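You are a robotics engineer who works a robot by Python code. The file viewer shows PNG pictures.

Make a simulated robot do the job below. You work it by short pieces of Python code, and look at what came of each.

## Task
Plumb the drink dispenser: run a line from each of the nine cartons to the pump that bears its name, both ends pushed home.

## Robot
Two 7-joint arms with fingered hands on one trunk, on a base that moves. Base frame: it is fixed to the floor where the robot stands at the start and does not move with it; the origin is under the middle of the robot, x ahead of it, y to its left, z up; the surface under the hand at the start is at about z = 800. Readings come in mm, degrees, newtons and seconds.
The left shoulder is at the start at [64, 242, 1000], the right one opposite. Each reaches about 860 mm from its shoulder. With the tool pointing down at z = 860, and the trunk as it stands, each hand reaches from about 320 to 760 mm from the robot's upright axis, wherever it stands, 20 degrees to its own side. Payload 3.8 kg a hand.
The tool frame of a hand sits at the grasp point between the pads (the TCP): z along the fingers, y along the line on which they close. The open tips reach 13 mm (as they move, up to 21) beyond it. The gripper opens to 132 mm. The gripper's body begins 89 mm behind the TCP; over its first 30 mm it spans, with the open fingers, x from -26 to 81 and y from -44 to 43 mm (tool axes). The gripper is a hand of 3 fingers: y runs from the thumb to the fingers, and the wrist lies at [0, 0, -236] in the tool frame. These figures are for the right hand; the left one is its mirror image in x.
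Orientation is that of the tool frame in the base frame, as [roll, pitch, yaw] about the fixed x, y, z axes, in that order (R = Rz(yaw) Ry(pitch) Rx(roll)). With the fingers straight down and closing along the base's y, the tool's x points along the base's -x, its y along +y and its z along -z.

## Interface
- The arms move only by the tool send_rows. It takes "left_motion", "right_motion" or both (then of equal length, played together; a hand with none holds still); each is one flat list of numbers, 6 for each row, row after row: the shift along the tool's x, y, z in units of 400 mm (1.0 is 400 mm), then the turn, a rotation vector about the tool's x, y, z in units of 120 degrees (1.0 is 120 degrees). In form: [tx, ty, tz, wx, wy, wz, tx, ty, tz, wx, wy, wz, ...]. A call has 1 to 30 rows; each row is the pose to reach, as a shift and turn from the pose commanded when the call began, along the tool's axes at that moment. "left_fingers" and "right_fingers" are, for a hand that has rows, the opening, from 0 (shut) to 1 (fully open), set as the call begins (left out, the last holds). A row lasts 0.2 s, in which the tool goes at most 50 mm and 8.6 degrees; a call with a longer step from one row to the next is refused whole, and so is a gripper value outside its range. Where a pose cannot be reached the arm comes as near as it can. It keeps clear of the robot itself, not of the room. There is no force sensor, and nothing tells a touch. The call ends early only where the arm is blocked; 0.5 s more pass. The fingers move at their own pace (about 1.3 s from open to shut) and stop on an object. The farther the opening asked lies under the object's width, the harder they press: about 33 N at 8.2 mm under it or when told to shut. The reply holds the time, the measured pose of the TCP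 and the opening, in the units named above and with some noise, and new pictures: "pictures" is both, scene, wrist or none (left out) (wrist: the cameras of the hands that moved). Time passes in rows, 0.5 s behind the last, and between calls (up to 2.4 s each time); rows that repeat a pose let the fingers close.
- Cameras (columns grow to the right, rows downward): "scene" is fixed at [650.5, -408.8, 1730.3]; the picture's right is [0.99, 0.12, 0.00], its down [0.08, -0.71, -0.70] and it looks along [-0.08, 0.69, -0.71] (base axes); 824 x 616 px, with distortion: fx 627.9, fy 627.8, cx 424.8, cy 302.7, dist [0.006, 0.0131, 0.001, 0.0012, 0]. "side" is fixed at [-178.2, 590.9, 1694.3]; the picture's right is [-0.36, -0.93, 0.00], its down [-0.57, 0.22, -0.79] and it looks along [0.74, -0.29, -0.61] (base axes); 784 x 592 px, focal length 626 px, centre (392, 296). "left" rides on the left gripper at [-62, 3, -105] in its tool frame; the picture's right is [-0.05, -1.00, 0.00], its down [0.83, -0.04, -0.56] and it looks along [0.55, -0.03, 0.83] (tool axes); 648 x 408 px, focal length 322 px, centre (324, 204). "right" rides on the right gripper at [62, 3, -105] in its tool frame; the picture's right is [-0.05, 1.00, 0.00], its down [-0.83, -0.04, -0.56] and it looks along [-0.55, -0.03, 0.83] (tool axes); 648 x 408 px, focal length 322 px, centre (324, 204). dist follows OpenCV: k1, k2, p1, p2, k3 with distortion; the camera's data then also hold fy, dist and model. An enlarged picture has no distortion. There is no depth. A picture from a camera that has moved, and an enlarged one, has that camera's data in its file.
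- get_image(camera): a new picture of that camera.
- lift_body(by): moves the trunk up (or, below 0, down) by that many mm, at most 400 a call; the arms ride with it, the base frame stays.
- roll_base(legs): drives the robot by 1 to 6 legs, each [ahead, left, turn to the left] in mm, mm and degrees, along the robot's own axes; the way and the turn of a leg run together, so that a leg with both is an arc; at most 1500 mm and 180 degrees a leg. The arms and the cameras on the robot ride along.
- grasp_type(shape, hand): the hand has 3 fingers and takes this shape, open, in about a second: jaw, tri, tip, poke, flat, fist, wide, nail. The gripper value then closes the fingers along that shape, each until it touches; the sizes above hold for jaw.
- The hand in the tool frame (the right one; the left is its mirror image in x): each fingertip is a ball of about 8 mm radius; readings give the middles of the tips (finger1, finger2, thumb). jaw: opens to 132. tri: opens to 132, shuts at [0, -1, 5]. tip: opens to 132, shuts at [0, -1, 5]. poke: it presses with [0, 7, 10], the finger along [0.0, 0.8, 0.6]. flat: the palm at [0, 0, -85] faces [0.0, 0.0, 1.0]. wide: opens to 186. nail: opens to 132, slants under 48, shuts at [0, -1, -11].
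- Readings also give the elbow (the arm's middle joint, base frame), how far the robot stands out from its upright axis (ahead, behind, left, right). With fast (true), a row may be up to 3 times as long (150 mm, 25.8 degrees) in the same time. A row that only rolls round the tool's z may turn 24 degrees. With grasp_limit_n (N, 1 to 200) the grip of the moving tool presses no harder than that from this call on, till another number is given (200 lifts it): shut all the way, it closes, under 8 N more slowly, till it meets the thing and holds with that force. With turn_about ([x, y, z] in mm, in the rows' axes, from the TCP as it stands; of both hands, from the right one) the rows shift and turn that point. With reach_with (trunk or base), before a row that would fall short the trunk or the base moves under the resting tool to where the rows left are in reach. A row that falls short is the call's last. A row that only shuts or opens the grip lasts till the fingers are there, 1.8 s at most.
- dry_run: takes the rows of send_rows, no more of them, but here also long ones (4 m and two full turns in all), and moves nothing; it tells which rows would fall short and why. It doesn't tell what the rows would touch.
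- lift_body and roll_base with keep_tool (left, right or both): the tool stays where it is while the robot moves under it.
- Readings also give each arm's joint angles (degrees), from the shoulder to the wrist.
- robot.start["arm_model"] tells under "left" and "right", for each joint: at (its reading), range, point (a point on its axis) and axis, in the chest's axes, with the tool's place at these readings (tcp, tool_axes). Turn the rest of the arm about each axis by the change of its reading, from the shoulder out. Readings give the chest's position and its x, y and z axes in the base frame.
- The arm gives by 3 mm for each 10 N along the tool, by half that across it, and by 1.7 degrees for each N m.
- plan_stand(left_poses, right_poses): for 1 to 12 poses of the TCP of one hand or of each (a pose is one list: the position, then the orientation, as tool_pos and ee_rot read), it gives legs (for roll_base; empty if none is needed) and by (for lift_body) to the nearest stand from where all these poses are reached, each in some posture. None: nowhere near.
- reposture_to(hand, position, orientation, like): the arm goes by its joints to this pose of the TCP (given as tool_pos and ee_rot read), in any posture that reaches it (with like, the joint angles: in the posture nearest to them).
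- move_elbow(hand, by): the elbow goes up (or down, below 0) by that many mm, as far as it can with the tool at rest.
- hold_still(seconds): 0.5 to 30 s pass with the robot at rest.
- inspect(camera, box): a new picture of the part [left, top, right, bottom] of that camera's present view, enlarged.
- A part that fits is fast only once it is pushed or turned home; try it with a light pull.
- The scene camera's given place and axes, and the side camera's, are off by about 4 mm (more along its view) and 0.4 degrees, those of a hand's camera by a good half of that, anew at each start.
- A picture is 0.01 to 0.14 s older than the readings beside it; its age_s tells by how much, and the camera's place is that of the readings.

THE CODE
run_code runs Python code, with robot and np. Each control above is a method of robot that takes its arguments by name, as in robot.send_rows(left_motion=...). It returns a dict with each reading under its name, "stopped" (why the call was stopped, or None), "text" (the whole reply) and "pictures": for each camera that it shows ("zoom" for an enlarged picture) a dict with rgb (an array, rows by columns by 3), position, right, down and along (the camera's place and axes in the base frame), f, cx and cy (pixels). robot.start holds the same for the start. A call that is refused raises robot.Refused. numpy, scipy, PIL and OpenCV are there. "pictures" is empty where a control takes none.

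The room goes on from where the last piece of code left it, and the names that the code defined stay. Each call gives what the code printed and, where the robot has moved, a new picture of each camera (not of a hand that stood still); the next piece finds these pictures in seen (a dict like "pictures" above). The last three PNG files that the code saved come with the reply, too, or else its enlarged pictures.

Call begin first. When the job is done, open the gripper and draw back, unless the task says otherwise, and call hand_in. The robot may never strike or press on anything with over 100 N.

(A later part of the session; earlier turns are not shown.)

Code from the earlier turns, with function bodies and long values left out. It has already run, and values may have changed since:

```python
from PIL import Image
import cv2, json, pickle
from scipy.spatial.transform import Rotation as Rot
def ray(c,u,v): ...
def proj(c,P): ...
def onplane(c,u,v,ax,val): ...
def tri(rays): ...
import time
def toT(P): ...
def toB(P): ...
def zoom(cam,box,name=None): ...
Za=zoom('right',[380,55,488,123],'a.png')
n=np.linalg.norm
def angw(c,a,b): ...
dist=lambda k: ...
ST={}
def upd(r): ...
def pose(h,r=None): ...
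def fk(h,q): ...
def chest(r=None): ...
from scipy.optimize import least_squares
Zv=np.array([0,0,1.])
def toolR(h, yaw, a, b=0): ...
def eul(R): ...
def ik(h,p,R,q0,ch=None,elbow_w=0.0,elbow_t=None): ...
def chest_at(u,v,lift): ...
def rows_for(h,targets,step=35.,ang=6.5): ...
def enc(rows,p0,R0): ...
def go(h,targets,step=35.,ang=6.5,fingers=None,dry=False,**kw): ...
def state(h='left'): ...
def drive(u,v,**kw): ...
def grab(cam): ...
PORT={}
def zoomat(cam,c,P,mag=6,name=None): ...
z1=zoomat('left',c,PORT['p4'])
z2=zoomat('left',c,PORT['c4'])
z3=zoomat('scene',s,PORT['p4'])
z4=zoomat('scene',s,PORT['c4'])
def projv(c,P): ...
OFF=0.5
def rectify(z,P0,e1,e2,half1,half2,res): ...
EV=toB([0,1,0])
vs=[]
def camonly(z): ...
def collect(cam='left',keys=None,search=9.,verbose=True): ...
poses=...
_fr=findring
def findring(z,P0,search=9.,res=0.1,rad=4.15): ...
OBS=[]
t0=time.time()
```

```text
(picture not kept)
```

```python
collect('scene',search=20);collect('side',search=14)
CAL={'left':np.zeros(6),'scene':np.zeros(6),'side':np.zeros(6),'right':np.zeros(6)}
def camR(c): 
    M=np.stack([c['right'],c['down'],c['along']],1);U,_,V=np.linalg.svd(M);return U@V
def corr(c,x):
    M=camR(c);M2=M@Rot.from_rotvec(np.radians(x[3:6])).as_matrix();d=dict(c)
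    d['position']=c['position']+M@x[:3];d['right'],d['down'],d['along']=M2.T;return d
def BA(obs,verbose=True):
    ks=sorted({o['k'] for o in obs});cams=sorted({o['cam'] for o in obs})
    def unpack(x): return {c:x[6*i:6*i+6] for i,c in enumerate(cams)},{k:x[6*len(cams)+3*i:][:3] for i,k in enumerate(ks)}
    def res(x,raw=False):
        C,Pp=unpack(x);e=[]
        for o in obs:
            c=corr(o['c'],C[o['cam']]);d=(Pp[o['k']]-c['position'])@c['along']
            e+=list((projv(c,Pp[o['k']])-o['uv'])*d/c['f'])
        if raw: return np.array(e).reshape(-1,2)
        for c in cams: e+=list(C[c][:3]/4*0.1)+list(C[c][3:]/0.4*0.1)
        for k in ks: e+=list((Pp[k]-PORT[k])/10*0.05)
        return np.array(e)
    x0=np.concatenate([CAL[c] for c in cams]+[PORT[k] for k in ks])
    s=least_squares(res,x0,loss='soft_l1',f_scale=0.5)
    C,Pp=unpack(s.x);E=res(s.x,True)
    return C,Pp,E
C,Pp,E=BA(OBS)
print(C)
for k in Pp: print(k,toT(Pp[k]),sum(o['k']==k for o in OBS))
for i in sorted({(o['cam'],o['id']) for o in OBS}):
    m=[(o['cam'],o['id'])==i for o in OBS];print(i,E[m].mean(0),E[m].std(0))
for o in OBS[::6]:
    if o['cam']=='left': print(o['tool'][1].T@(o['c']['position']-o['tool'][0]),o['tool'][1].T@o['c']['along']*100)
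Image.fromarray(np.zeros((8,8,3),np.uint8)).save('a.png')
```

```text
scene ['p2', 'c3', 'p4', 'c4', 'p5', 'c5', 'p6', 'c6', 'p7', 'c7', 'c8']
side ['p0', 'p1', 'p2', 'p3', 'c3', 'p6', 'c6', 'p7', 'c7', 'c8']
{'left': array([ 2.45,  0.06, -3.23,  0.4 ,  0.46, -0.03]), 'scene': array([  6.28,  -0.45, -10.07,   0.38,  -0.49,   0.07]), 'side': array([-1.88, -3.37,  0.41, -0.26,  0.25, -0.24])}
c0 [878.88 655.61 854.14] 4
c1 [878.53 563.83 854.46] 6
c2 [878.69 472.25 854.  ] 8
c3 [878.73 380.33 853.43] 11
c4 [879.06 288.19 852.91] 9
c5 [879.2  195.74 852.57] 7
c6 [879.19 102.97 852.28] 5
c7 [878.99  10.36 852.5 ] 4
c8 [879.08 -82.06 852.27] 2
p0 [ 881.08  656.94 1030.94] 2
p1 [ 879.54  564.52 1031.73] 4
p2 [ 879.78  472.72 1031.86] 4
p3 [ 879.91  380.45 1031.68] 7
p4 [ 880.02  287.96 1031.52] 5
p5 [ 880.23  195.46 1031.35] 4
p6 [ 880.15  103.09 1030.9 ] 2
p7 [ 880.22   10.53 1030.79] 2
('left', 71.2) [-0.6  -0.19] [0.1  0.22]
('left', 74.3) [ 0.3  -0.17] [0.14 0.14]
('left', 77.0) [ 0.04 -0.08] [0.1  0.13]
('left', 79.2) [-0.29  1.52] [0.07 0.2 ]
('left', 81.4) [-0.21  0.4 ] [0.19 0.25]
('left', 84.0) [ 0.02 -0.48] [0.23 0.11]
('left', 87.6) [ 0.13 -0.11] [0.18 0.18]
('left', 90.5) [ 0.39 -0.09] [0.08 0.11]
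('left', 92.4) [ 0.36 -0.31] [0.13 0.06]
('left', 94.4) [0.09 0.32] [0.3  0.17]
('left', 96.7) [-0.06  0.24] [0.21 0.21]
('left', 99.9) [-0.08  0.17] [0.13 0.06]
('scene', 99.9) [0. 0.] [0.08 0.11]
('side', 99.9) [ 0. -0.] [0.14 0.09]
[ -63.34    2.84 -103.68] [55.56 -2.96 83.1 ]
[ -63.34    2.84 -103.68] [55.56 -2.96 83.1 ]
[ -61.73    3.6  -104.8 ] [55.42 -2.53 83.2 ]
[ -62.73    4.29 -105.83] [55.54 -3.02 83.1 ]
[ -64.38    2.84 -104.15] [55.58 -3.2  83.07]
[ -60.82    2.21 -105.2 ] [55.5  -3.06 83.13]
[ -62.66    1.91 -103.88] [55.46 -2.68 83.17]
[ -62.04    3.17 -105.07] [55.23 -2.96 83.3 ]
[ -63.91    3.02 -103.93] [55.54 -2.8  83.12]
[ -63.36    2.25 -103.3 ] [55.29 -2.89 83.28]
[ -63.82    1.88 -105.01] [55.37 -2.96 83.22]
at 138 s; pictures: a.png
```

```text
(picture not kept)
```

```python
def grid(g):
    up,uc,v0,dv,zp,zc,dy=g;out={}
    for i in range(9):
        v=v0-dv*i
        out['p%d'%i]=toB([up+np.radians(dy)*(v-288),v,zp]);out['c%d'%i]=toB([uc+np.radians(dy)*(v-288),v,zc])
    return out
def BA2(obs,sp=0.6,sr=0.12,usetool=False):
    cams=sorted({o['cam'] for o in obs});ids=sorted({o['id'] for o in obs if o['cam']=='left'})
    Mt=np.mean([o['tool'][1].T@camR(o['c']) for o in obs if o['cam']=='left'],0);pt=np.mean([o['tool'][1].T@(o['c']['position']-o['tool'][0]) for o in obs if o['cam']=='left'],0)
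    def unpack(x): return x[:7],{c:x[7+6*i:][:6] for i,c in enumerate(cams)},{t:x[7+6*len(cams)+6*i:][:6] for i,t in enumerate(ids)}
    def res(x,raw=False):
        g,C,V=unpack(x);Pp=grid(g);e=[]
        for o in obs:
            c=o['c']
            if o['cam']=='left':
                if usetool:
                    c=dict(c);c['position']=o['tool'][0]+o['tool'][1]@pt;c['right'],c['down'],c['along']=(o['tool'][1]@Mt).T
                c=corr(c,V[o['id']])
            c=corr(c,C[o['cam']]);d=(Pp[o['k']]-c['position'])@c['along']
            e+=list((projv(c,Pp[o['k']])-o['uv'])*d/c['f']/0.08)
        if raw: return np.array(e).reshape(-1,2)*0.08
        for c in cams: e+=list(C[c][:3]/(2.5 if c=='left' else 5))+list(C[c][3:]/0.4)
        for t in ids: e+=list(V[t][:3]/sp)+list(V[t][3:]/sr)
        return np.array(e)
    x0=np.concatenate([[880,879,657,92.3,1031.5,853,0]]+[CAL[c] for c in cams]+[np.zeros(6*len(ids))])
    s=least_squares(res,x0)
    g,C,V=unpack(s.x);E=res(s.x,True);cov=np.linalg.inv(s.jac.T@s.jac)
    print('cost',s.cost,'g',g,'sd',np.sqrt(np.diag(cov))[:13]);print(C);print('rms',E.std(0),np.abs(E).max());print('view sd',np.std(list(V.values()),0))
    return g,C,V,E,Mt,pt
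g,C,V,E,Mt,pt=BA2(OBS)
for t in V: print(t,V[t])
_=BA2(OBS,usetool=True)
print(Mt,pt)
```

```text
cost 22.423744817056985 g [ 878.77  878.67  655.59   92.18 1031.75  853.41    0.28] sd [0.77 0.81 0.83 0.11 1.14 1.16 0.07 0.67 1.09 0.71 0.09 0.07 0.05]
{'left': array([ 2.25, -0.46, -3.31,  0.27,  0.26,  0.05]), 'scene': array([-1.57, -2.48, -5.42,  0.26, -0.08,  0.11]), 'side': array([ 0.93,  0.72,  0.78, -0.09,  0.18, -0.05])}
rms [0.03 0.03] 0.0949396510117432
view sd [0.33 0.46 0.27 0.05 0.06 0.04]
71.2 [-0.08 -0.03 -0.52  0.08 -0.11  0.01]
74.3 [ 0.44 -0.49 -0.2   0.01  0.01 -0.05]
77.0 [ 0.44 -0.05  0.11 -0.   -0.07  0.03]
79.2 [-0.26  1.06 -0.13 -0.15 -0.04  0.04]
81.4 [-0.29  0.08  0.3  -0.01 -0.05 -0.01]
84.0 [-0.49 -0.74 -0.05 -0.01  0.07  0.06]
87.6 [-0.39 -0.18 -0.09  0.01  0.07 -0.02]
90.5 [ 0.34 -0.12  0.32  0.02  0.01  0.04]
92.4 [ 0.36 -0.26 -0.13  0.04  0.07 -0.01]
94.4 [-0.06  0.59  0.28  0.01  0.08 -0.05]
96.7 [-0.13  0.32 -0.41 -0.01  0.03  0.02]
99.9 [ 0.25 -0.21  0.32  0.03 -0.05 -0.04]
cost 31.934522346264462 g [ 879.09  879.01  655.29   92.   1033.04  855.07    0.18] sd [0.77 0.81 0.83 0.11 1.14 1.16 0.07 0.67 1.09 0.71 0.09 0.07 0.05]
{'left': array([ 2.1 ,  0.91, -3.57,  0.25,  0.36, -0.01]), 'scene': array([ 0.63, -3.52, -4.13,  0.26, -0.15,  0.04]), 'side': array([ 1.75, -0.58,  2.8 , -0.08,  0.1 , -0.11])}
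rms [0.03 0.03] 0.08731410249102921
view sd [0.35 0.61 0.36 0.07 0.09 0.04]
[[-0.05  0.83  0.55]
 [-1.   -0.04 -0.03]
 [ 0.   -0.56  0.83]] [ -62.8     2.7  -104.38]
at 138 s; pictures: none, as the robot has not moved
```

```python
g1,C1,_,_,_,_=BA2(OBS);g2,C2,_,_,Mt,pt=BA2(OBS,usetool=True)
PORT=grid(g1);CAL.update(C1)
TH=np.radians(8.85-g1[6]);RTB=Rot.from_euler('z',TH).as_matrix();EU=toB([1,0,0]);EV=toB([0,1,0])
print({k:toT(v).round(1).tolist() for k,v in PORT.items() if k[1] in '08'})
UF=toT(PORT['c4'])[0]
def cgrab(cam): 
    c=corr(grab(cam),CAL[cam]);c['cam']=cam;return c
def czoom(cam,c,P,mag=6,name=None):
    z=corr(zoomat(cam,c,P,mag,name),CAL[cam]);z['cam']=cam;return z
# plug model: s along the axis from the body's front face toward the tip
PIN=30.;RP=3.175;RB=8.
PROF=[(PIN,2.0),(PIN-1.2,RP),(0,RP),(0,7.),(-1,RB),(-29,RB),(-30,7.),(-30,5.),(-40,4.)]
def contour(c,F,d):
    # returns (s, r, phi-kind) samples of the outline as 3D points with tags
    o=c['position'];w=o-F;wa=w@d;wp=w-wa*d;Dn=n(wp);e1=wp/Dn;e2=np.cross(d,e1);pts=[];tan=[];tag=[]
    def side(s0,r0,s1,r1,k,t):
        for sg in(1,-1):
            for f in np.linspace(0,1,k):
                s=s0+(s1-s0)*f;r=r0+(r1-r0)*f;sl=(r1-r0)/(s1-s0)
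                cs=np.clip((r+sl*(wa-s))/Dn,-1,1);ra=e1*cs+sg*e2*np.sqrt(1-cs*cs)
                pts.append(F+s*d+r*ra);tan.append(d+sl*ra);tag.append(t)
    def arc(s,r,a0,a1,k,t):
        for a in np.radians(np.linspace(a0,a1,k)):
            pts.append(F+s*d+r*(e1*np.cos(a)+e2*np.sin(a)));tan.append(-e1*np.sin(a)+e2*np.cos(a));tag.append(t)
    sl=wa/Dn
    side(max(2,-sl*9.5),RP,PIN-2,RP,14,0);side(-2,RB,-28,RB,14,1);side(-31.5-max(0,sl*5),4.85-max(0,sl*.5),-39.5,4.05,4,2)
    return np.array(pts),np.array(tan),np.array(tag),(e1,e2,sl)
def drawplug(z,F,d,im=None,col=(255,0,0)):
    im=z['rgb'].copy() if im is None else im
    p,t,g_,(e1,e2,sl)=contour(z,F,d)
    for uv in projv(z,p)-OFF: cv2.circle(im,(int(round(uv[0])),int(round(uv[1]))),1,col,-1)
    for s,r in [(PIN,2.0),(PIN-1.2,RP),(-1,RB),(-29,RB),(-40,4.)]:
        a=np.linspace(0,2*np.pi,24,endpoint=False)[:,None]
        for uv in projv(z,F+s*d+r*(e1*np.cos(a)+e2*np.sin(a)))-OFF: cv2.circle(im,(int(round(uv[0])),int(round(uv[1]))),0,(0,255,0),-1)
    return im
r=go('left',[(toB([640,450,980]),toolR('left',45,15)),(toB([622,575,870]),toolR('left',90,15))],fingers=0.3);state()
cl=cgrab('left');s=cgrab('scene');sd=cgrab('side')
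P0=toB([621,595,801])
za=czoom('left',cl,P0,3,'a.png');zb=czoom('scene',s,P0,6,'b.png');zc=czoom('side',sd,P0,6,'c.png')
```

```text
cost 22.423744817056985 g [ 878.77  878.67  655.59   92.18 1031.75  853.41    0.28] sd [0.77 0.81 0.83 0.11 1.14 1.16 0.07 0.67 1.09 0.71 0.09 0.07 0.05]
{'left': array([ 2.25, -0.46, -3.31,  0.27,  0.26,  0.05]), 'scene': array([-1.57, -2.48, -5.42,  0.26, -0.08,  0.11]), 'side': array([ 0.93,  0.72,  0.78, -0.09,  0.18, -0.05])}
rms [0.03 0.03] 0.0949396510117432
view sd [0.33 0.46 0.27 0.05 0.06 0.04]
cost 31.934522346264462 g [ 879.09  879.01  655.29   92.   1033.04  855.07    0.18] sd [0.77 0.81 0.83 0.11 1.14 1.16 0.07 0.67 1.09 0.71 0.09 0.07 0.05]
{'left': array([ 2.1 ,  0.91, -3.57,  0.25,  0.36, -0.01]), 'scene': array([ 0.63, -3.52, -4.13,  0.26, -0.15,  0.04]), 'side': array([ 1.75, -0.58,  2.8 , -0.08,  0.1 , -0.11])}
rms [0.03 0.03] 0.08731410249102921
view sd [0.35 0.61 0.36 0.07 0.09 0.04]
{'p0': [877.4, 659.9, 1031.7], 'c0': [877.3, 659.9, 853.4], 'p8': [877.4, -77.6, 1031.7], 'c8': [877.3, -77.6, 853.4]}
left T [619.93 574.43 871.2 ] rot [-179.9, -14.7, 98.3] w 39.3 q [78.5, 110.4, -68.8, 125.6, 85.3, -78.4, 39.0] elbowT [ 376.  651. 1198.] t 143.9
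at 145 s; pictures: scene, left, side, a.png, b.png, c.png
```

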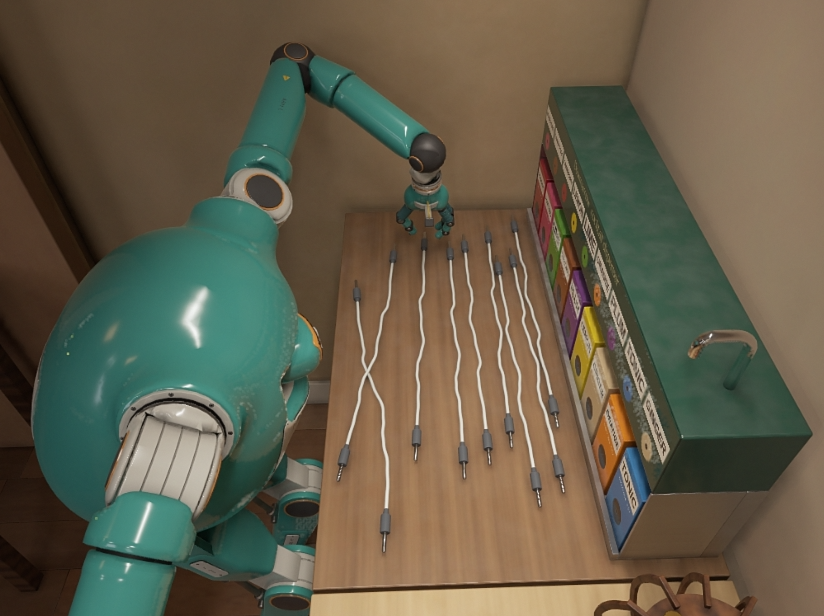

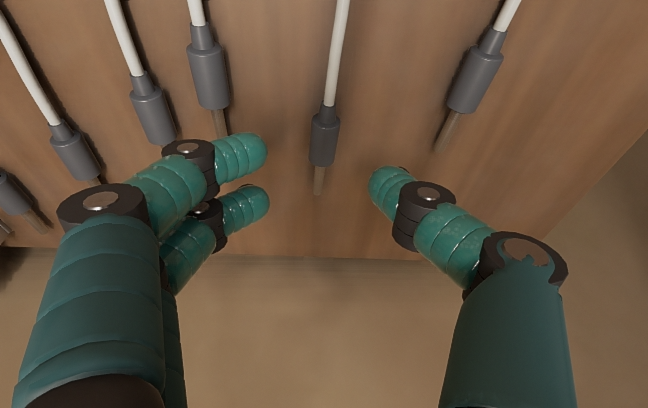

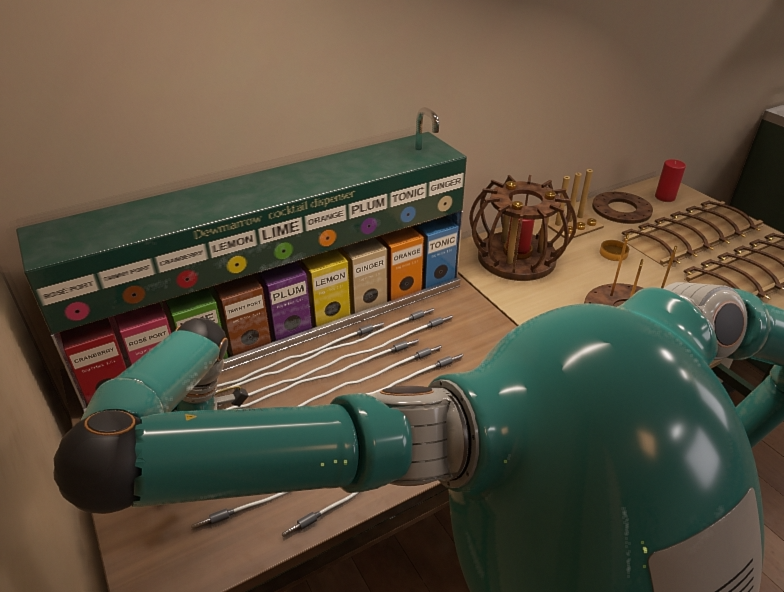

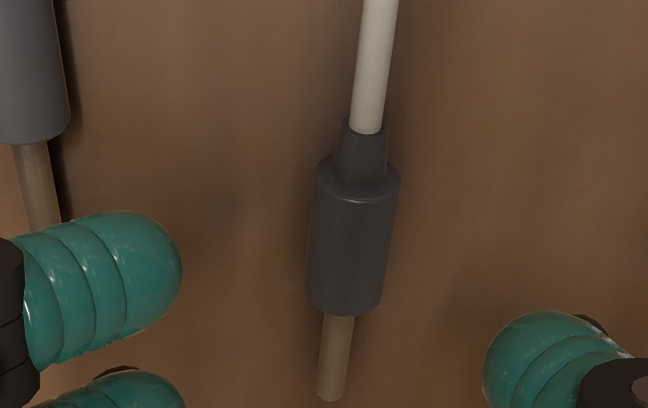

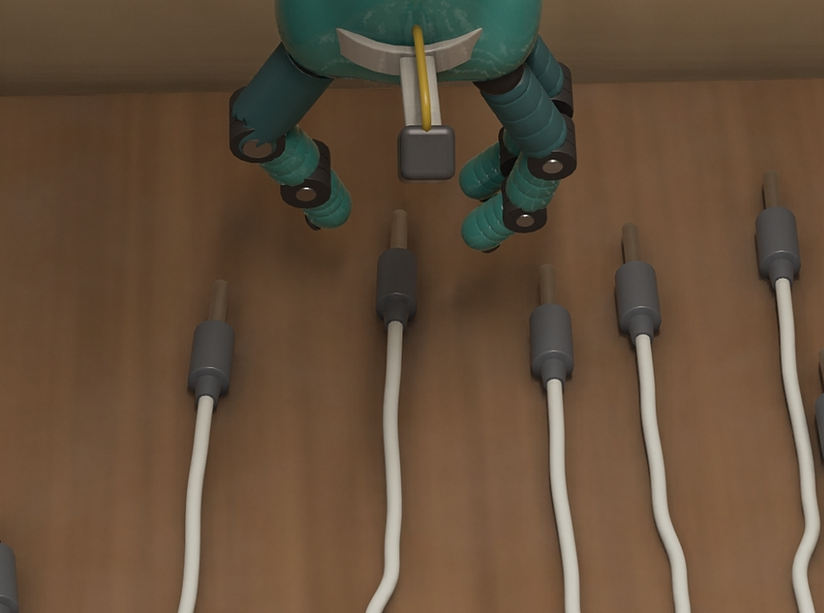

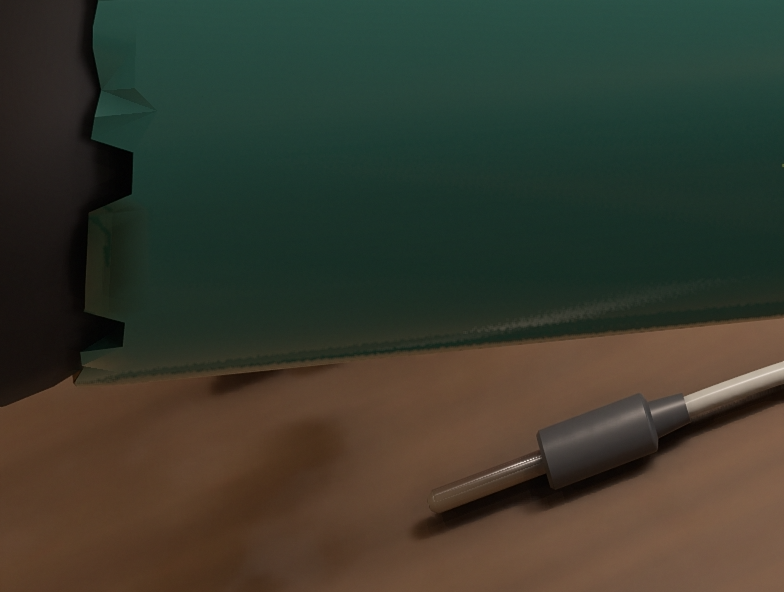

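```python
def parts(): return [[(PIN,2.0),(PIN-1.2,RP),(0,RP)],[(0,7.),(-1,RB),(-BL+1,RB),(-BL,7.)],[(-BL,5.),(-BL-10,4.)]]
BL=30.
def basis(d):
    e1=np.cross(d,Zv);e1/=n(e1);return e1,np.cross(e1,d)
def outline(z,F,d,sp=5.):
    e1,e2=basis(d);a=np.linspace(0,2*np.pi,72,endpoint=False);polys=[];S_=[]
    for pi,cs in enumerate(parts()):
        L=np.concatenate([np.stack([np.full(72,s),r*np.cos(a),r*np.sin(a)],1) for s,r in cs])
        uv=projv(z,F+L@np.stack([d,e1,e2]));idx=cv2.convexHull(uv.astype(np.float32),returnPoints=False)[:,0]
        U=uv[idx];LL=L[idx];polys.append(U.astype(np.float32));U2=np.vstack([U,U[:1]]);L2=np.vstack([LL,LL[:1]])
        seg=np.diff(U2,axis=0);ln=n(seg,axis=1);cum=np.r_[0,np.cumsum(ln)];t=np.arange(0,cum[-1],sp);k=np.clip(np.searchsorted(cum,t,side='right')-1,0,len(ln)-1);f=((t-cum[k])/np.maximum(ln[k],1e-9))[:,None]
        Ls=L2[k]*(1-f)+L2[k+1]*f;us=projv(z,F+Ls@np.stack([d,e1,e2]));nr=np.stack([seg[k,1],-seg[k,0]],1)/np.maximum(ln[k],1e-9)[:,None]
        nr*=np.sign(((us-U.mean(0))*nr).sum(1))[:,None];S_.append((Ls,us,nr))
    front=(z['position']-F)@d>0;out=[]
    ins=lambda poly,us:np.array([cv2.pointPolygonTest(poly,(float(u),float(v)),True)>-2.5 for u,v in us])
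    for pi,(Ls,us,nr) in enumerate(S_):
        if pi==0: keep=~ins(polys[1],us)
        elif pi==2: keep=~ins(polys[1],us)&(Ls[:,0]>-BL-9.9)
        else: keep=~ins(polys[0],us) if front else ~ins(polys[2],us)
        out.append((Ls[keep],us[keep],nr[keep],np.full(keep.sum(),pi)))
    return [np.concatenate(x) for x in zip(*out)]
def prep(z):
    if 'lab' not in z:
        f=z['rgb'].astype(np.float32);lg=np.log(f+12);I=lg.mean(2,keepdims=True)
        z['lab']=cv2.GaussianBlur(np.concatenate([I*1.0,(lg-I)*2.0],2),(0,0),0.9)
        R_,G_,B_=f[...,0],f[...,1],f[...,2];z['teal']=((G_>R_*1.25+3)&(B_>R_*1.15+2)&(G_>B_*0.95)).astype(np.float32)
    return z
def edges(z,us,nr,w):
    prep(z);t=np.arange(-w-1,w+1.01,0.5);xy=(us[:,None]+t[None,:,None]*nr[:,None]-OFF).astype(np.float32);tg=np.stack([-nr[:,1],nr[:,0]],1)[:,None].astype(np.float32)
    pr=sum(cv2.remap(z['lab'],xy[...,0]+k*tg[...,0],xy[...,1]+k*tg[...,1],cv2.INTER_LINEAR,borderMode=cv2.BORDER_REPLICATE) for k in(-1.5,0,1.5))/3
    gr=n(pr[:,2:]-pr[:,:-2],axis=2);tt=t[1:-1];sc=np.sqrt(gr)*np.exp(-0.5*(tt/(w*0.9))**2)
    pk=np.zeros_like(gr,bool);pk[:,1:-1]=(gr[:,1:-1]>=gr[:,2:])&(gr[:,1:-1]>=gr[:,:-2]);j=(sc*pk).argmax(1);j=np.clip(j,1,len(tt)-2);i=np.arange(len(j))
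    a,b,c=gr[i,j-1],gr[i,j],gr[i,j+1];off=tt[j]+0.5*np.clip(0.5*(a-c)/np.minimum(a-2*b+c,-1e-9),-1,1)
    H,W=z['teal'].shape;q=(us-nr*3-OFF).astype(np.float32)
    teal=cv2.remap(z['teal'],q[None,:,0],q[None,:,1],cv2.INTER_LINEAR)[0]
    wt=np.clip(b/0.06,0,1)*(teal<0.3)*pk[i,j]*(us[:,0]>3)&True if False else np.clip(b/0.06,0,1)*(teal<0.3)*pk[i,j]*((us[:,0]>3)&(us[:,0]<W-3)&(us[:,1]>3)&(us[:,1]<H-3))
    return off,wt
def fitplug(zs,F,d,ws=(2.5,2.,1.5,1.,.7,.5,.4,.4),zfix=None,pitch_sd=None,prior=None):
    F=np.array(F,float);d=np.array(d,float);d/=n(d)
    for wmm in ws:
        data=[]
        for z in zs:
            mmpx=((F-z['position'])@z['along'])/z['f'];Ls,us,nr,tag=outline(z,F,d,sp=max(2.5,0.6/mmpx))
            off,wt=edges(z,us,nr,max(2.,wmm/mmpx));data.append((z,Ls,us+nr*off[:,None],nr,wt,mmpx,tag))
        e1,e2=basis(d)
        def un(x):
            dd=d+e1*x[3]/30+e2*x[4]/30;dd/=n(dd);return F+x[:3],dd
        def res(x):
            FF,dd=un(x);a,b=basis(dd);e=[]
            for z,Ls,ue,nr,wt,mmpx,tag in data:
                r=((projv(z,FF+Ls@np.stack([dd,a,b]))-ue)*nr).sum(1)*mmpx;s=max(wmm*0.25,0.6*mmpx)
                e.append(np.sign(r)*np.sqrt(np.log1p((r/s)**2)*wt))
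            if zfix is not None: e.append([(FF[2]-15*dd[2]-zfix)/0.1])
            if pitch_sd: e.append([np.degrees(dd[2])/pitch_sd])
            e.append(x*0.15)
            return np.concatenate(e)
        s=least_squares(res,np.zeros(5),x_scale=0.3,diff_step=None,max_nfev=25);F,d=un(s.x)
    q=[]
    for z,Ls,ue,nr,wt,mmpx,tag in data:
        a,b=basis(d);r=((projv(z,F+Ls@np.stack([d,a,b]))-ue)*nr).sum(1)*mmpx
        q.append([round(float((wt*(np.abs(r)<max(0.15,0.8*mmpx)))[tag==k].mean()),2) if (tag==k).any() else 0 for k in range(3)])
    return F,d,q
def drawplug(z,F,d,crop=None):
    im=np.clip(255*(z['rgb']/255.)**0.75,0,255).astype(np.uint8)
    Ls,us,nr,tag=outline(z,F,d,sp=7)
    for uv in us-OFF: cv2.circle(im,(int(round(uv[0])),int(round(uv[1]))),0,(255,0,0),-1);im[np.clip(int(round(uv[1])),0,im.shape[0]-1),np.clip(int(round(uv[0])),0,im.shape[1]-1)]=(255,255,0)
    if crop:
        c=projv(z,F-5*d);w,h,s=crop;M=np.float32([[s,0,w/2-s*c[0]],[0,s,h/2-s*c[1]]]);im=cv2.warpAffine(im,M,(w,h),flags=cv2.INTER_NEAREST if s==int(s) else cv2.INTER_LINEAR)
    return im
def ang(d):
    t=toT(d);return np.array([np.degrees(np.arctan2(t[1],t[0])),np.degrees(np.arcsin(t[2]))])
def save(name,*ims):
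    H=max(i.shape[0] for i in ims);Image.fromarray(np.hstack([np.pad(i,((0,H-i.shape[0]),(0,0),(0,0))) for i in ims])).save(name)
tip,e=tri([ray(za,331,393),ray(zb,399.5,214)]);boot,e2_=tri([ray(za,367,126),ray(zb,395,320)]);print(toT(tip),e,toT(boot),e2_,n(tip-boot))
d0=(tip-boot)/n(tip-boot);F0=tip-30*d0
for zs in([za],[zb],[za,zb]):
    F,d,q=fitplug(zs,F0,d0);print(toT(F),ang(d),q)
save('a.png',drawplug(za,F,d,(500,816,2)),drawplug(zb,F,d,(400,816,4)))
tip=onplane(zc,433,503,2,803);boot=onplane(zc,687,406,2,803);d1=(tip-boot)/n(tip-boot);print(n(tip-boot))
F1,d1,q=fitplug([zc],tip-30*d1,d1,zfix=803);print(toT(F1),ang(d1),q);save('b.png',drawplug(zc,F1,d1,(1000,600,3)))
```

```text
[617.87 630.25 817.8 ] [0.3973305619247632, 0.39733056192457117] [614.06 568.14 817.4 ] [0.4048852819243227, 0.40488528192455747] 62.23496578082713
[616.63 616.9  801.91] [86.46  0.59] [[0.91, 0.92, 0.55]]
[617.9  663.5  766.59] [86.57  0.74] [[0.78, 1.0, 1.0]]
[616.6  617.09 801.69] [86.49  0.72] [[0.78, 0.91, 0.5], [0.42, 0.35, 0.16]]
67.36461414870303
[548.89 574.02 802.67] [84.15 -1.19] [[0.94, 0.83, 0.9]]
at 145 s; pictures: a.png, b.png
```

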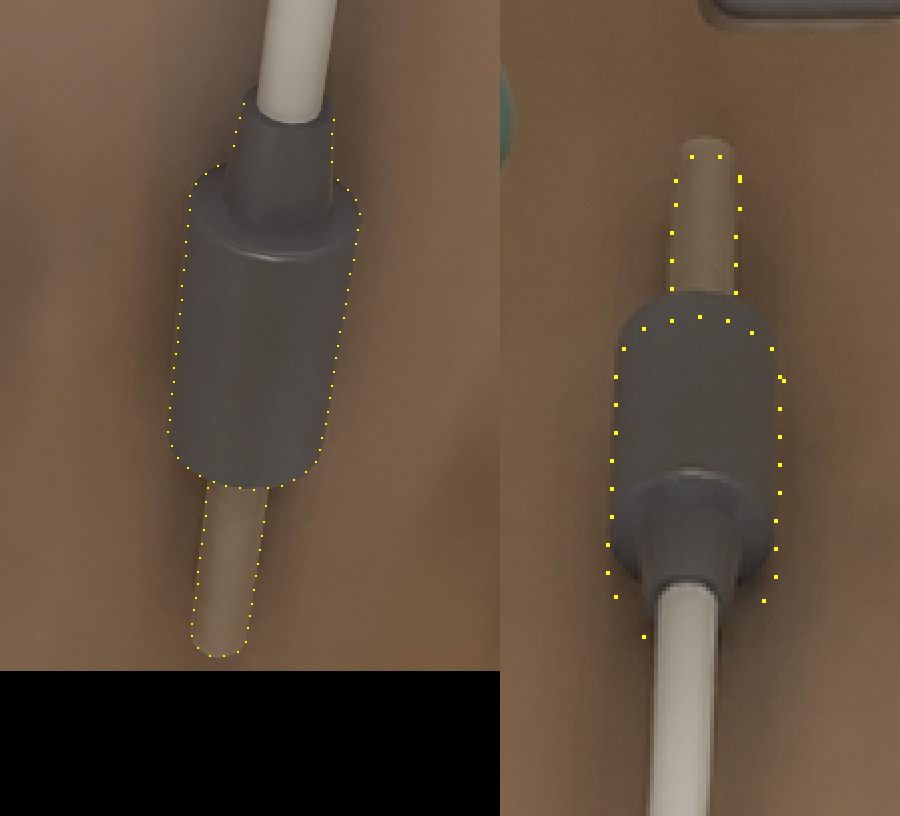

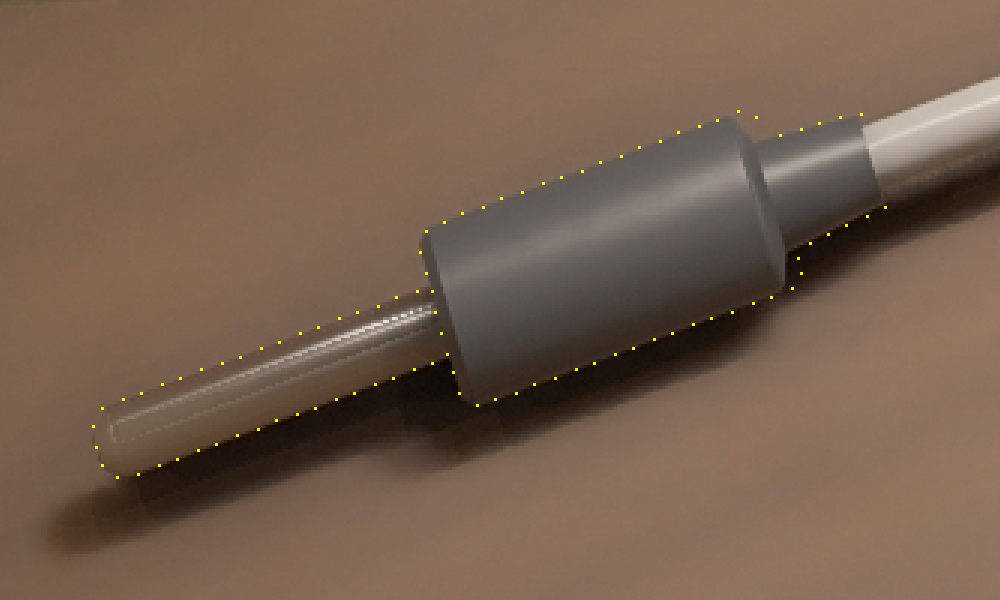

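```python
DIM=dict(PIN=30.,RP=3.175,BL=30.,RB=8.,BO=10.,R1=5.,R2=4.,CH=1.2,CB=1.0)
def parts():
    D_=DIM;return [[(D_['PIN'],D_['RP']-D_['CH']),(D_['PIN']-D_['CH'],D_['RP']),(0,D_['RP'])],[(0,D_['RB']-D_['CB']),(-D_['CB'],D_['RB']),(-D_['BL']+D_['CB'],D_['RB']),(-D_['BL'],D_['RB']-D_['CB'])],[(-D_['BL'],D_['R1']),(-D_['BL']-D_['BO'],D_['R2'])]]
def fitdims(sets,ws=(2.5,2,1.5,1,.7,.5,.4,.4,.3)):
    global BL,PIN
    sets=[[zs,np.array(F,float),np.array(d,float)] for zs,F,d in sets]
    for wmm in ws:
        BL=DIM['BL'];PIN=DIM['PIN'];data=[]
        for zs,F,d in sets:
            dd=[]
            for z in zs:
                mmpx=((F-z['position'])@z['along'])/z['f'];Ls,us,nr,tag=outline(z,F,d,sp=max(2.5,0.6/mmpx));off,wt=edges(z,us,nr,max(2.,wmm/mmpx));dd.append((z,Ls,us+nr*off[:,None],nr,wt,mmpx,tag))
            data.append(dd)
        def un(x,i):
            _,F,d=sets[i];e1,e2=basis(d);y=x[5+5*i:];dd=d+e1*y[3]/30+e2*y[4]/30;return F+y[:3],dd/n(dd)
        def res(x):
            e=[x*0.1]
            for i,dd_ in enumerate(data):
                FF,dd=un(x,i);a,b=basis(dd)
                for z,Ls,ue,nr,wt,mmpx,tag in dd_:
                    L=Ls.copy();m=tag==0;L[m,0]*=1+x[0]/DIM['PIN'];L[m,1:]*=1+x[1]/DIM['RP'];m=tag==1;L[m,0]*=1+x[2]/BL;L[m,1:]*=1+x[3]/DIM['RB'];m=tag==2;L[m,0]-=x[2];L[m,1:]*=1+x[4]/4.5
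                    r=((projv(z,FF+L@np.stack([dd,a,b]))-ue)*nr).sum(1)*mmpx;s=max(wmm*0.25,0.6*mmpx);e.append(np.sign(r)*np.sqrt(np.log1p((r/s)**2)*wt))
            return np.concatenate(e)
        x=least_squares(res,np.zeros(5+5*len(sets)),max_nfev=25).x
        for i in range(len(sets)): sets[i][1],sets[i][2]=un(x,i)
        DIM['PIN']+=x[0];DIM['RP']+=x[1];DIM['BL']+=x[2];DIM['RB']+=x[3];DIM['R1']*=1+x[4]/4.5;DIM['R2']*=1+x[4]/4.5
    return sets
tip,e=tri([ray(zc,433,503),ray(zb,221,285)]);boot,e2_=tri([ray(zc,687,406),ray(zb,205,395)]);print(toT(tip),e,toT(boot),e2_,n(tip-boot))
d8=(tip-boot)/n(tip-boot);F8=tip-29*d8
zl8=czoom('left',cl,F8-8*d8,2.6)
for k in('PIN','BL','RB','RP'): DIM[k]*=0.97
sets=fitdims([([zc,zb,zl8],F8,d8)]);print(DIM)
for zs,F,d in sets: print(toT(F),ang(d))
zs,F8,d8=sets[0]
save('a.png',drawplug(zl8,F8,d8,(700,816,2)),drawplug(zb,F8,d8,(400,816,4)));save('b.png',drawplug(zc,F8,d8,(1000,600,3)))
F,d,q=fitplug([za],F0+[0,0,-8],d0);print(toT(F),ang(d),q);F,d,q=fitplug([za,zb],F,d);print(toT(F),ang(d),q);F7,d7=F,d
save('c.png',drawplug(za,F,d,(500,816,2)),drawplug(zb,F,d,(400,816,4)))
```

```text
[548.   602.98 807.31] [0.06270063428471652, 0.06270063428460527] [541.69 536.58 809.79] [0.6268151657464693, 0.6268151657462325] 66.74227743349155
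{'PIN': np.float64(28.97793176536272), 'RP': np.float64(3.1803528779511887), 'BL': np.float64(27.596580308016815), 'RB': np.float64(7.945961446027128), 'BO': 10.0, 'R1': np.float64(5.139875898845585), 'R2': np.float64(4.111900719076468), 'CH': 1.2, 'CB': 1.0}
[545.92 573.39 806.72] [85.2   0.26]
[616.33 608.51 804.42] [86.11  4.61] [[0.67, 0.52, 0.08]]
[616.5  613.78 802.97] [86.51  0.15] [[0.72, 0.69, 0.1], [0.37, 0.31, 0.0]]
at 147 s; pictures: a.png, b.png, c.png
```

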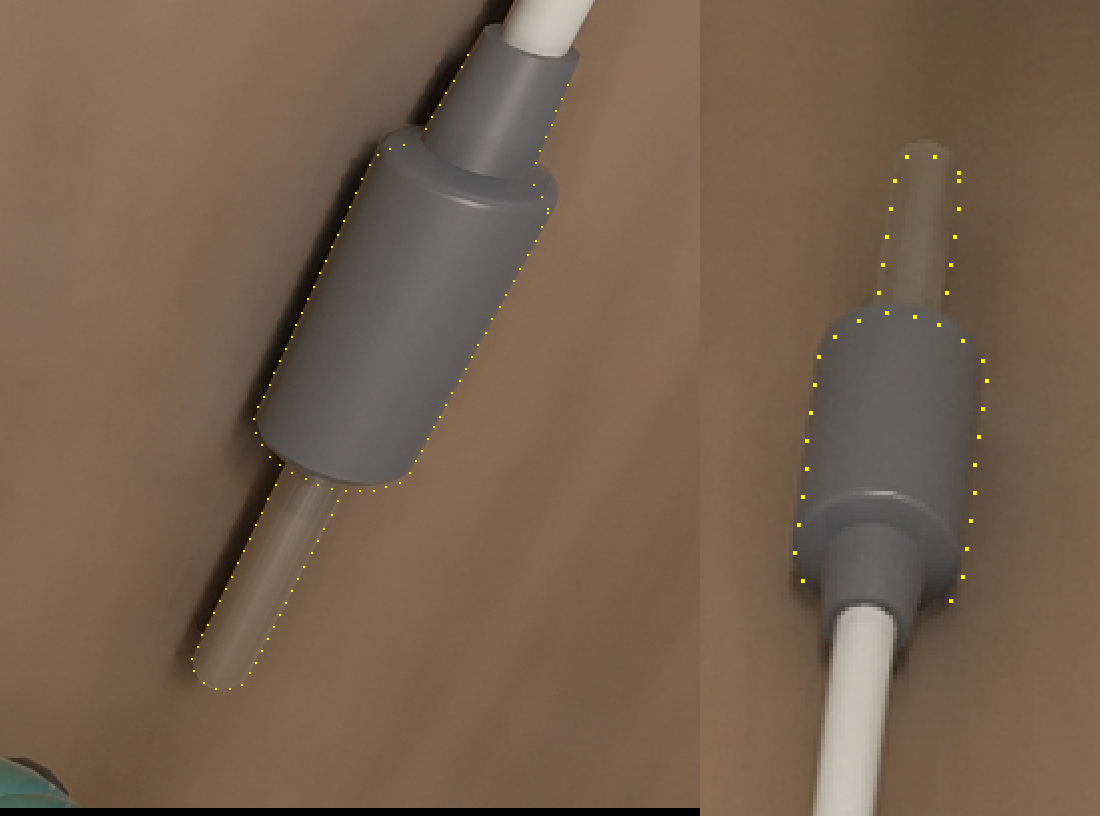

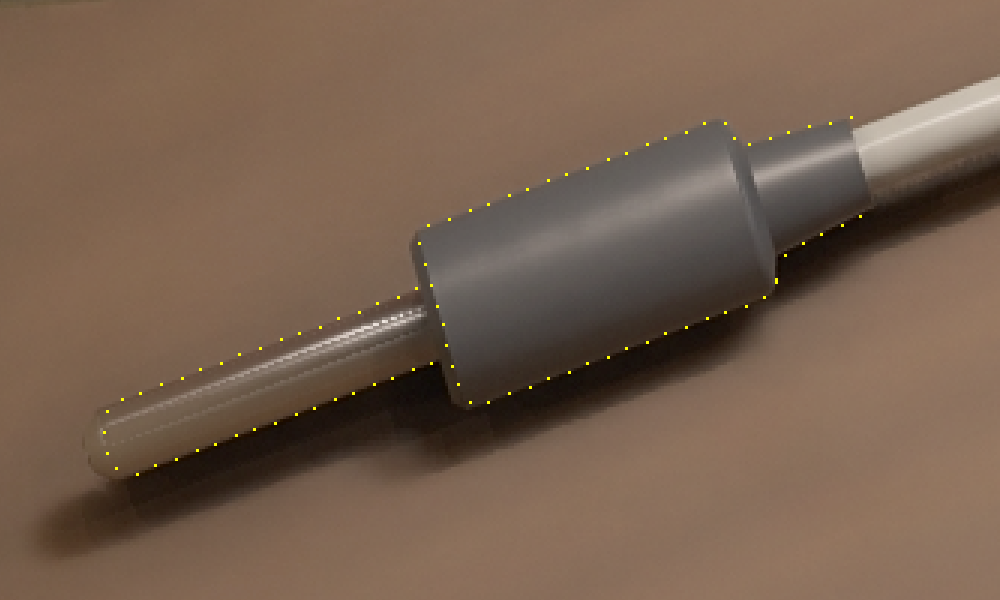

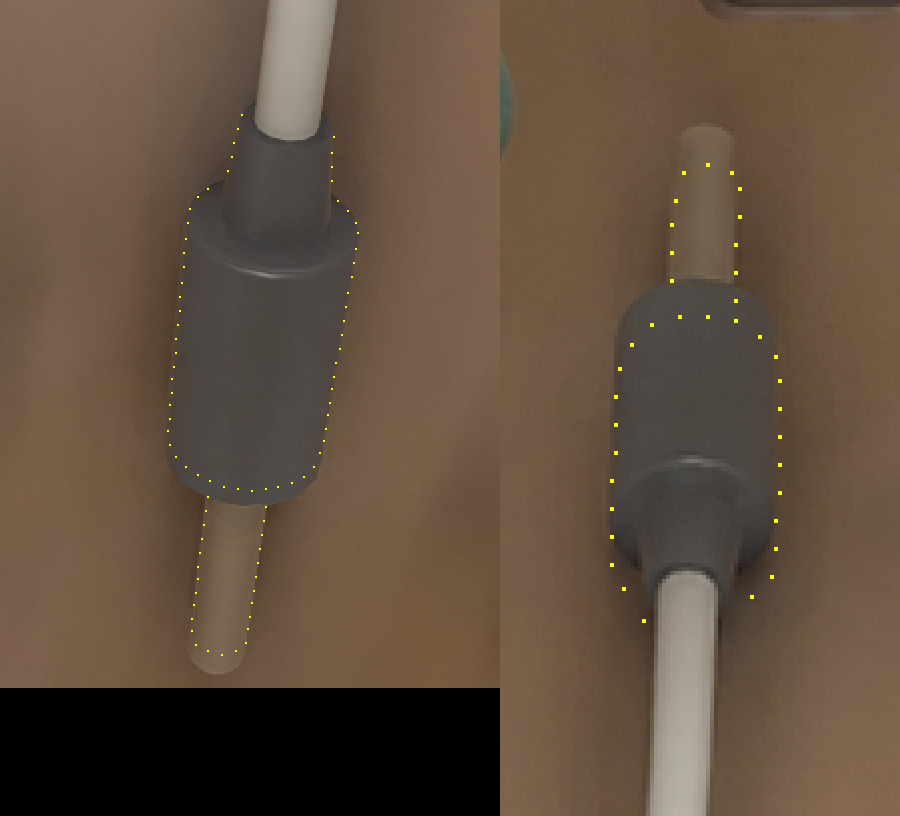

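```python
def fitdims(sets,ws=(2,1.5,1,.7,.5,.4,.4,.3,.3)):
    global BL,PIN
    sets=[[z,np.array(F,float),np.array(d,float),zf] for z,F,d,zf in sets]
    for wmm in ws:
        BL=DIM['BL'];PIN=DIM['PIN'];data=[]
        for z,F,d,zf in sets:
            mmpx=((F-z['position'])@z['along'])/z['f'];Ls,us,nr,tag=outline(z,F,d,sp=max(2.5,0.6/mmpx));off,wt=edges(z,us,nr,max(2.,wmm/mmpx));data.append((z,Ls,us+nr*off[:,None],nr,wt,mmpx,tag))
        def un(x,i):
            _,F,d,_=sets[i];e1,e2=basis(d);y=x[5+5*i:];dd=d+e1*y[3]/30+e2*y[4]/30;return F+y[:3],dd/n(dd)
        def res(x):
            e=[x*0.1]
            for i,(z,Ls,ue,nr,wt,mmpx,tag) in enumerate(data):
                FF,dd=un(x,i);a,b=basis(dd)
                L=Ls.copy();m=tag==0;L[m,0]*=1+x[0]/DIM['PIN'];L[m,1:]*=1+x[1]/DIM['RP'];m=tag==1;L[m,0]*=1+x[2]/BL;L[m,1:]*=1+x[3]/DIM['RB'];m=tag==2;L[m,0]-=x[2];L[m,1:]*=1+x[4]/4.5
                r=((projv(z,FF+L@np.stack([dd,a,b]))-ue)*nr).sum(1)*mmpx;s=max(wmm*0.25,0.6*mmpx);e.append(np.sign(r)*np.sqrt(np.log1p((r/s)**2)*wt))
                if sets[i][3]: e.append([(FF[2]-sets[i][3])/0.5,np.degrees(dd[2])/0.3])
            return np.concatenate(e)
        x=least_squares(res,np.zeros(5+5*len(sets)),max_nfev=25).x
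        for i in range(len(sets)): sets[i][1],sets[i][2]=un(x,i)
        DIM['PIN']+=x[0];DIM['RP']+=x[1];DIM['BL']+=x[2];DIM['RB']+=x[3];DIM['R1']*=1+x[4]/4.5;DIM['R2']*=1+x[4]/4.5
    return sets
DIM=dict(PIN=29.8,RP=3.15,BL=28.7,RB=7.8,BO=10.,R1=5.,R2=4.,CH=1.2,CB=1.0);BL=28.7
def init(z,tp,bt,zz=807):
    tip=onplane(z,*tp,2,zz);b=onplane(z,*bt,2,zz);d=(tip-b)/n(tip-b);return (tip+b)/2+4.4*d,d
Za2=dict(Za)
sets=fitdims([(zc,*init(zc,(433,503),(687,406)),807),(zb,*init(zb,(221,285),(205,395)),807),(zb,*init(zb,(399.5,214),(395,320)),807),(za,*init(za,(331,393),(367,126)),None),(zl8,F8,d8,None),(Za2,*init(Za2,(68,207),(555,190)),None)]);print(DIM)
for z,F,d,_ in sets: print(toT(F),ang(d))
save('a.png',drawplug(*sets[4][:3],(700,816,2)),drawplug(*sets[3][:3],(500,816,2)),drawplug(*sets[2][:3],(300,816,4)));save('b.png',drawplug(*sets[0][:3],(1000,600,3)));save('c.png',drawplug(*sets[5][:3],(1200,500,2)))
```

```text
{'PIN': np.float64(29.308802099264174), 'RP': np.float64(3.1415687703691653), 'BL': np.float64(27.91271852462427), 'RB': np.float64(7.88811910351989), 'BO': 10.0, 'R1': np.float64(4.937560483177706), 'R2': np.float64(3.950048386542165), 'CH': 1.2, 'CB': 1.0}
[545.53 573.45 807.28] [85.28  0.32]
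[545.65 574.88 806.86] [85.27  0.06]
[616.37 614.65 806.86] [86.62  0.12]
[616.69 614.69 804.52] [86.37  1.04]
[546.56 571.66 808.16] [84.7   1.17]
[463.6   41.96 812.27] [-99.38  -0.79]
at 147 s; pictures: a.png, b.png, c.png
```

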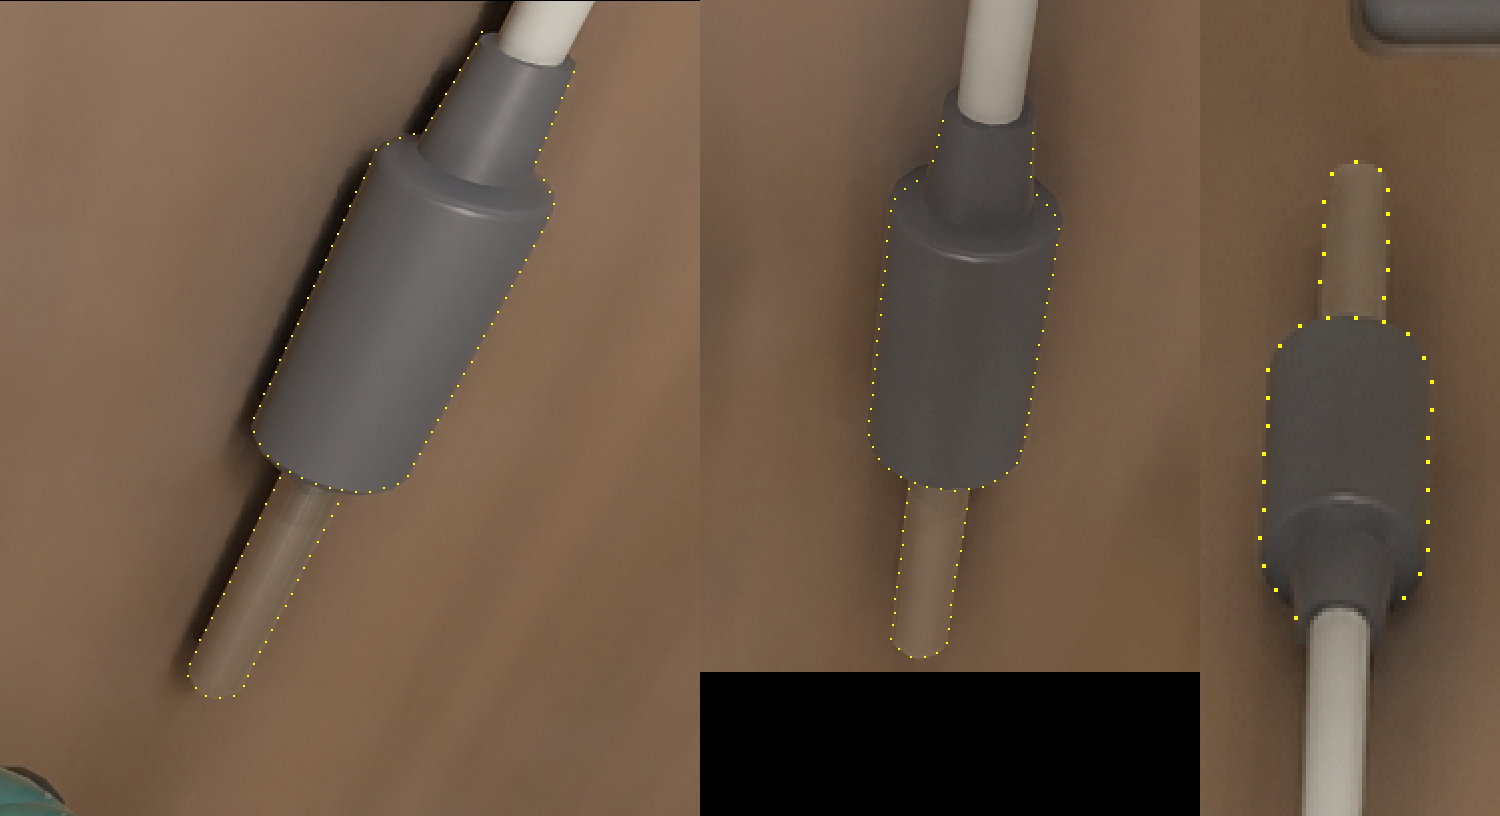

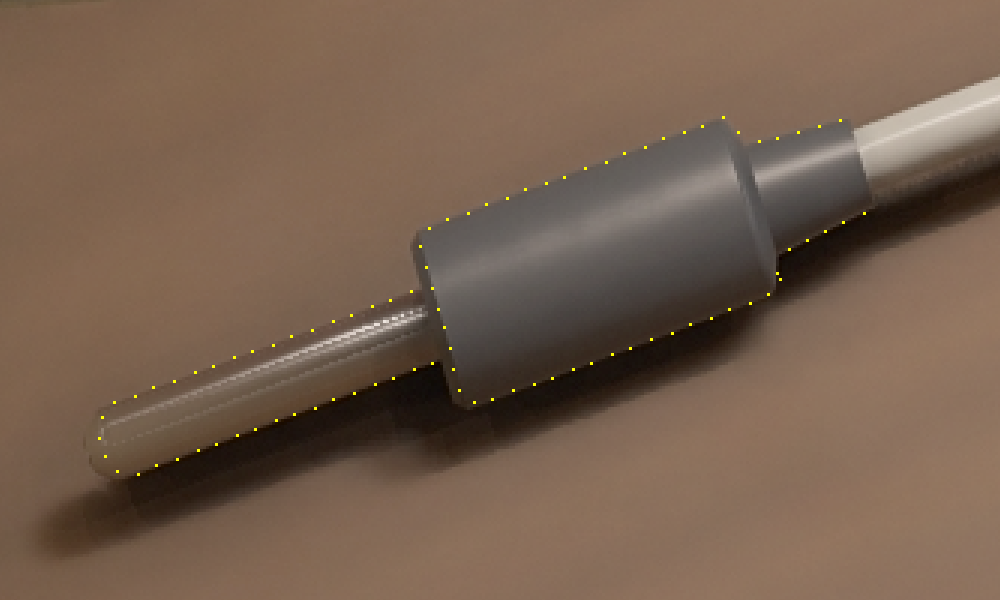

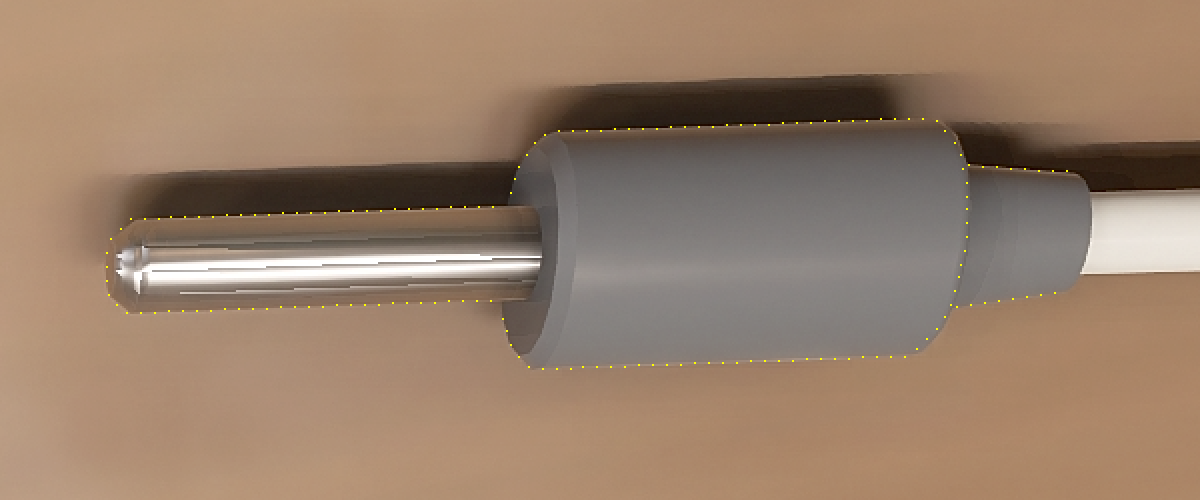

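```python
DIM=dict(PIN=30.,RP=3.16,BL=28.,RB=7.93,BO=10.,R1=4.95,R2=3.95,CH=1.6,CB=1.0);BL=28.;PIN=30.
ZP=807.4
def grasp_pose(F,d,a=15,b=0,up=None,back=14.,h='left'):
    yaw=ang(d)[0];R=toolR(h,yaw,a,b);dh=np.array([d[0],d[1],0]);dh/=n(dh)
    tips=np.array([[-12,19,5],[12,19,5],[0,-19,4]],float)@R.T;mid=np.array([0,0,4.5])@R.T
    low=tips[:,2].min()-mid[2]
    C=F-back*dh;C[2]=ZP+(0.2 if up is None else up)-low
    return C-mid,R
def tips(h='left'):
    p,R=pose(h);return np.array([toT(p+R@np.array(t)) for t in ST[h+'_fingertips']])
F7=toB([616.4,614.7,ZP]);d7=toB([np.cos(np.radians(86.5)),np.sin(np.radians(86.5)),0])
pg,Rg=grasp_pose(F7,d7)
r=go('left',[(pg+[0,0,20],Rg)],fingers=0.2,step=20);state()
cl=cgrab('left');z=czoom('left',cl,F7-6*d7,3);F,d,q=fitplug([z],F7,d7,zfix=ZP);print(toT(F),ang(d),q)
F_,d_,q=fitplug([z],F7,d7);print('free',toT(F_),ang(d_),q)
save('a.png',drawplug(z,F,d))
pg,Rg=grasp_pose(F,d)
r=go('left',[(pg+[0,0,3],Rg)],step=8);state();print(tips())
cl=cgrab('left');z=czoom('left',cl,F7-6*d7,3);F_,d_,q=fitplug([z],F,d);print('free',toT(F_),ang(d_),q);save('b.png',drawplug(z,F_,d_))
s=cgrab('scene');czoom('scene',s,F7,6,'c.png');
```

```text
left T [617.08 599.84 835.3 ] rot [179.7, -15.2, 95.4] w 24.9 q [73.6, 110.7, -72.2, 123.4, 80.2, -70.5, 35.0] elbowT [ 369.  659. 1196.] t 149.7
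[615.23 612.2  807.34] [86.48 -0.43] [[0.86, 0.85, 0.5]]
free [615.22 612.08 807.47] [86.49 -0.49] [[0.86, 0.85, 0.5]]
left T [614.03 597.67 817.5 ] rot [180.0, -15.2, 95.0] w 26.2 q [72.0, 109.2, -73.1, 123.4, 78.0, -69.1, 36.4] elbowT [ 378.  658. 1192.] t 151.4
[[634.45 586.17 809.65]
 [636.7  609.37 815.46]
 [591.56 600.5  814.16]]
free [616.39 612.81 809.53] [86.44 -0.5 ] [[0.89, 0.98, 0.68]]
at 152 s; pictures: scene, left, side, a.png, b.png, c.png
```

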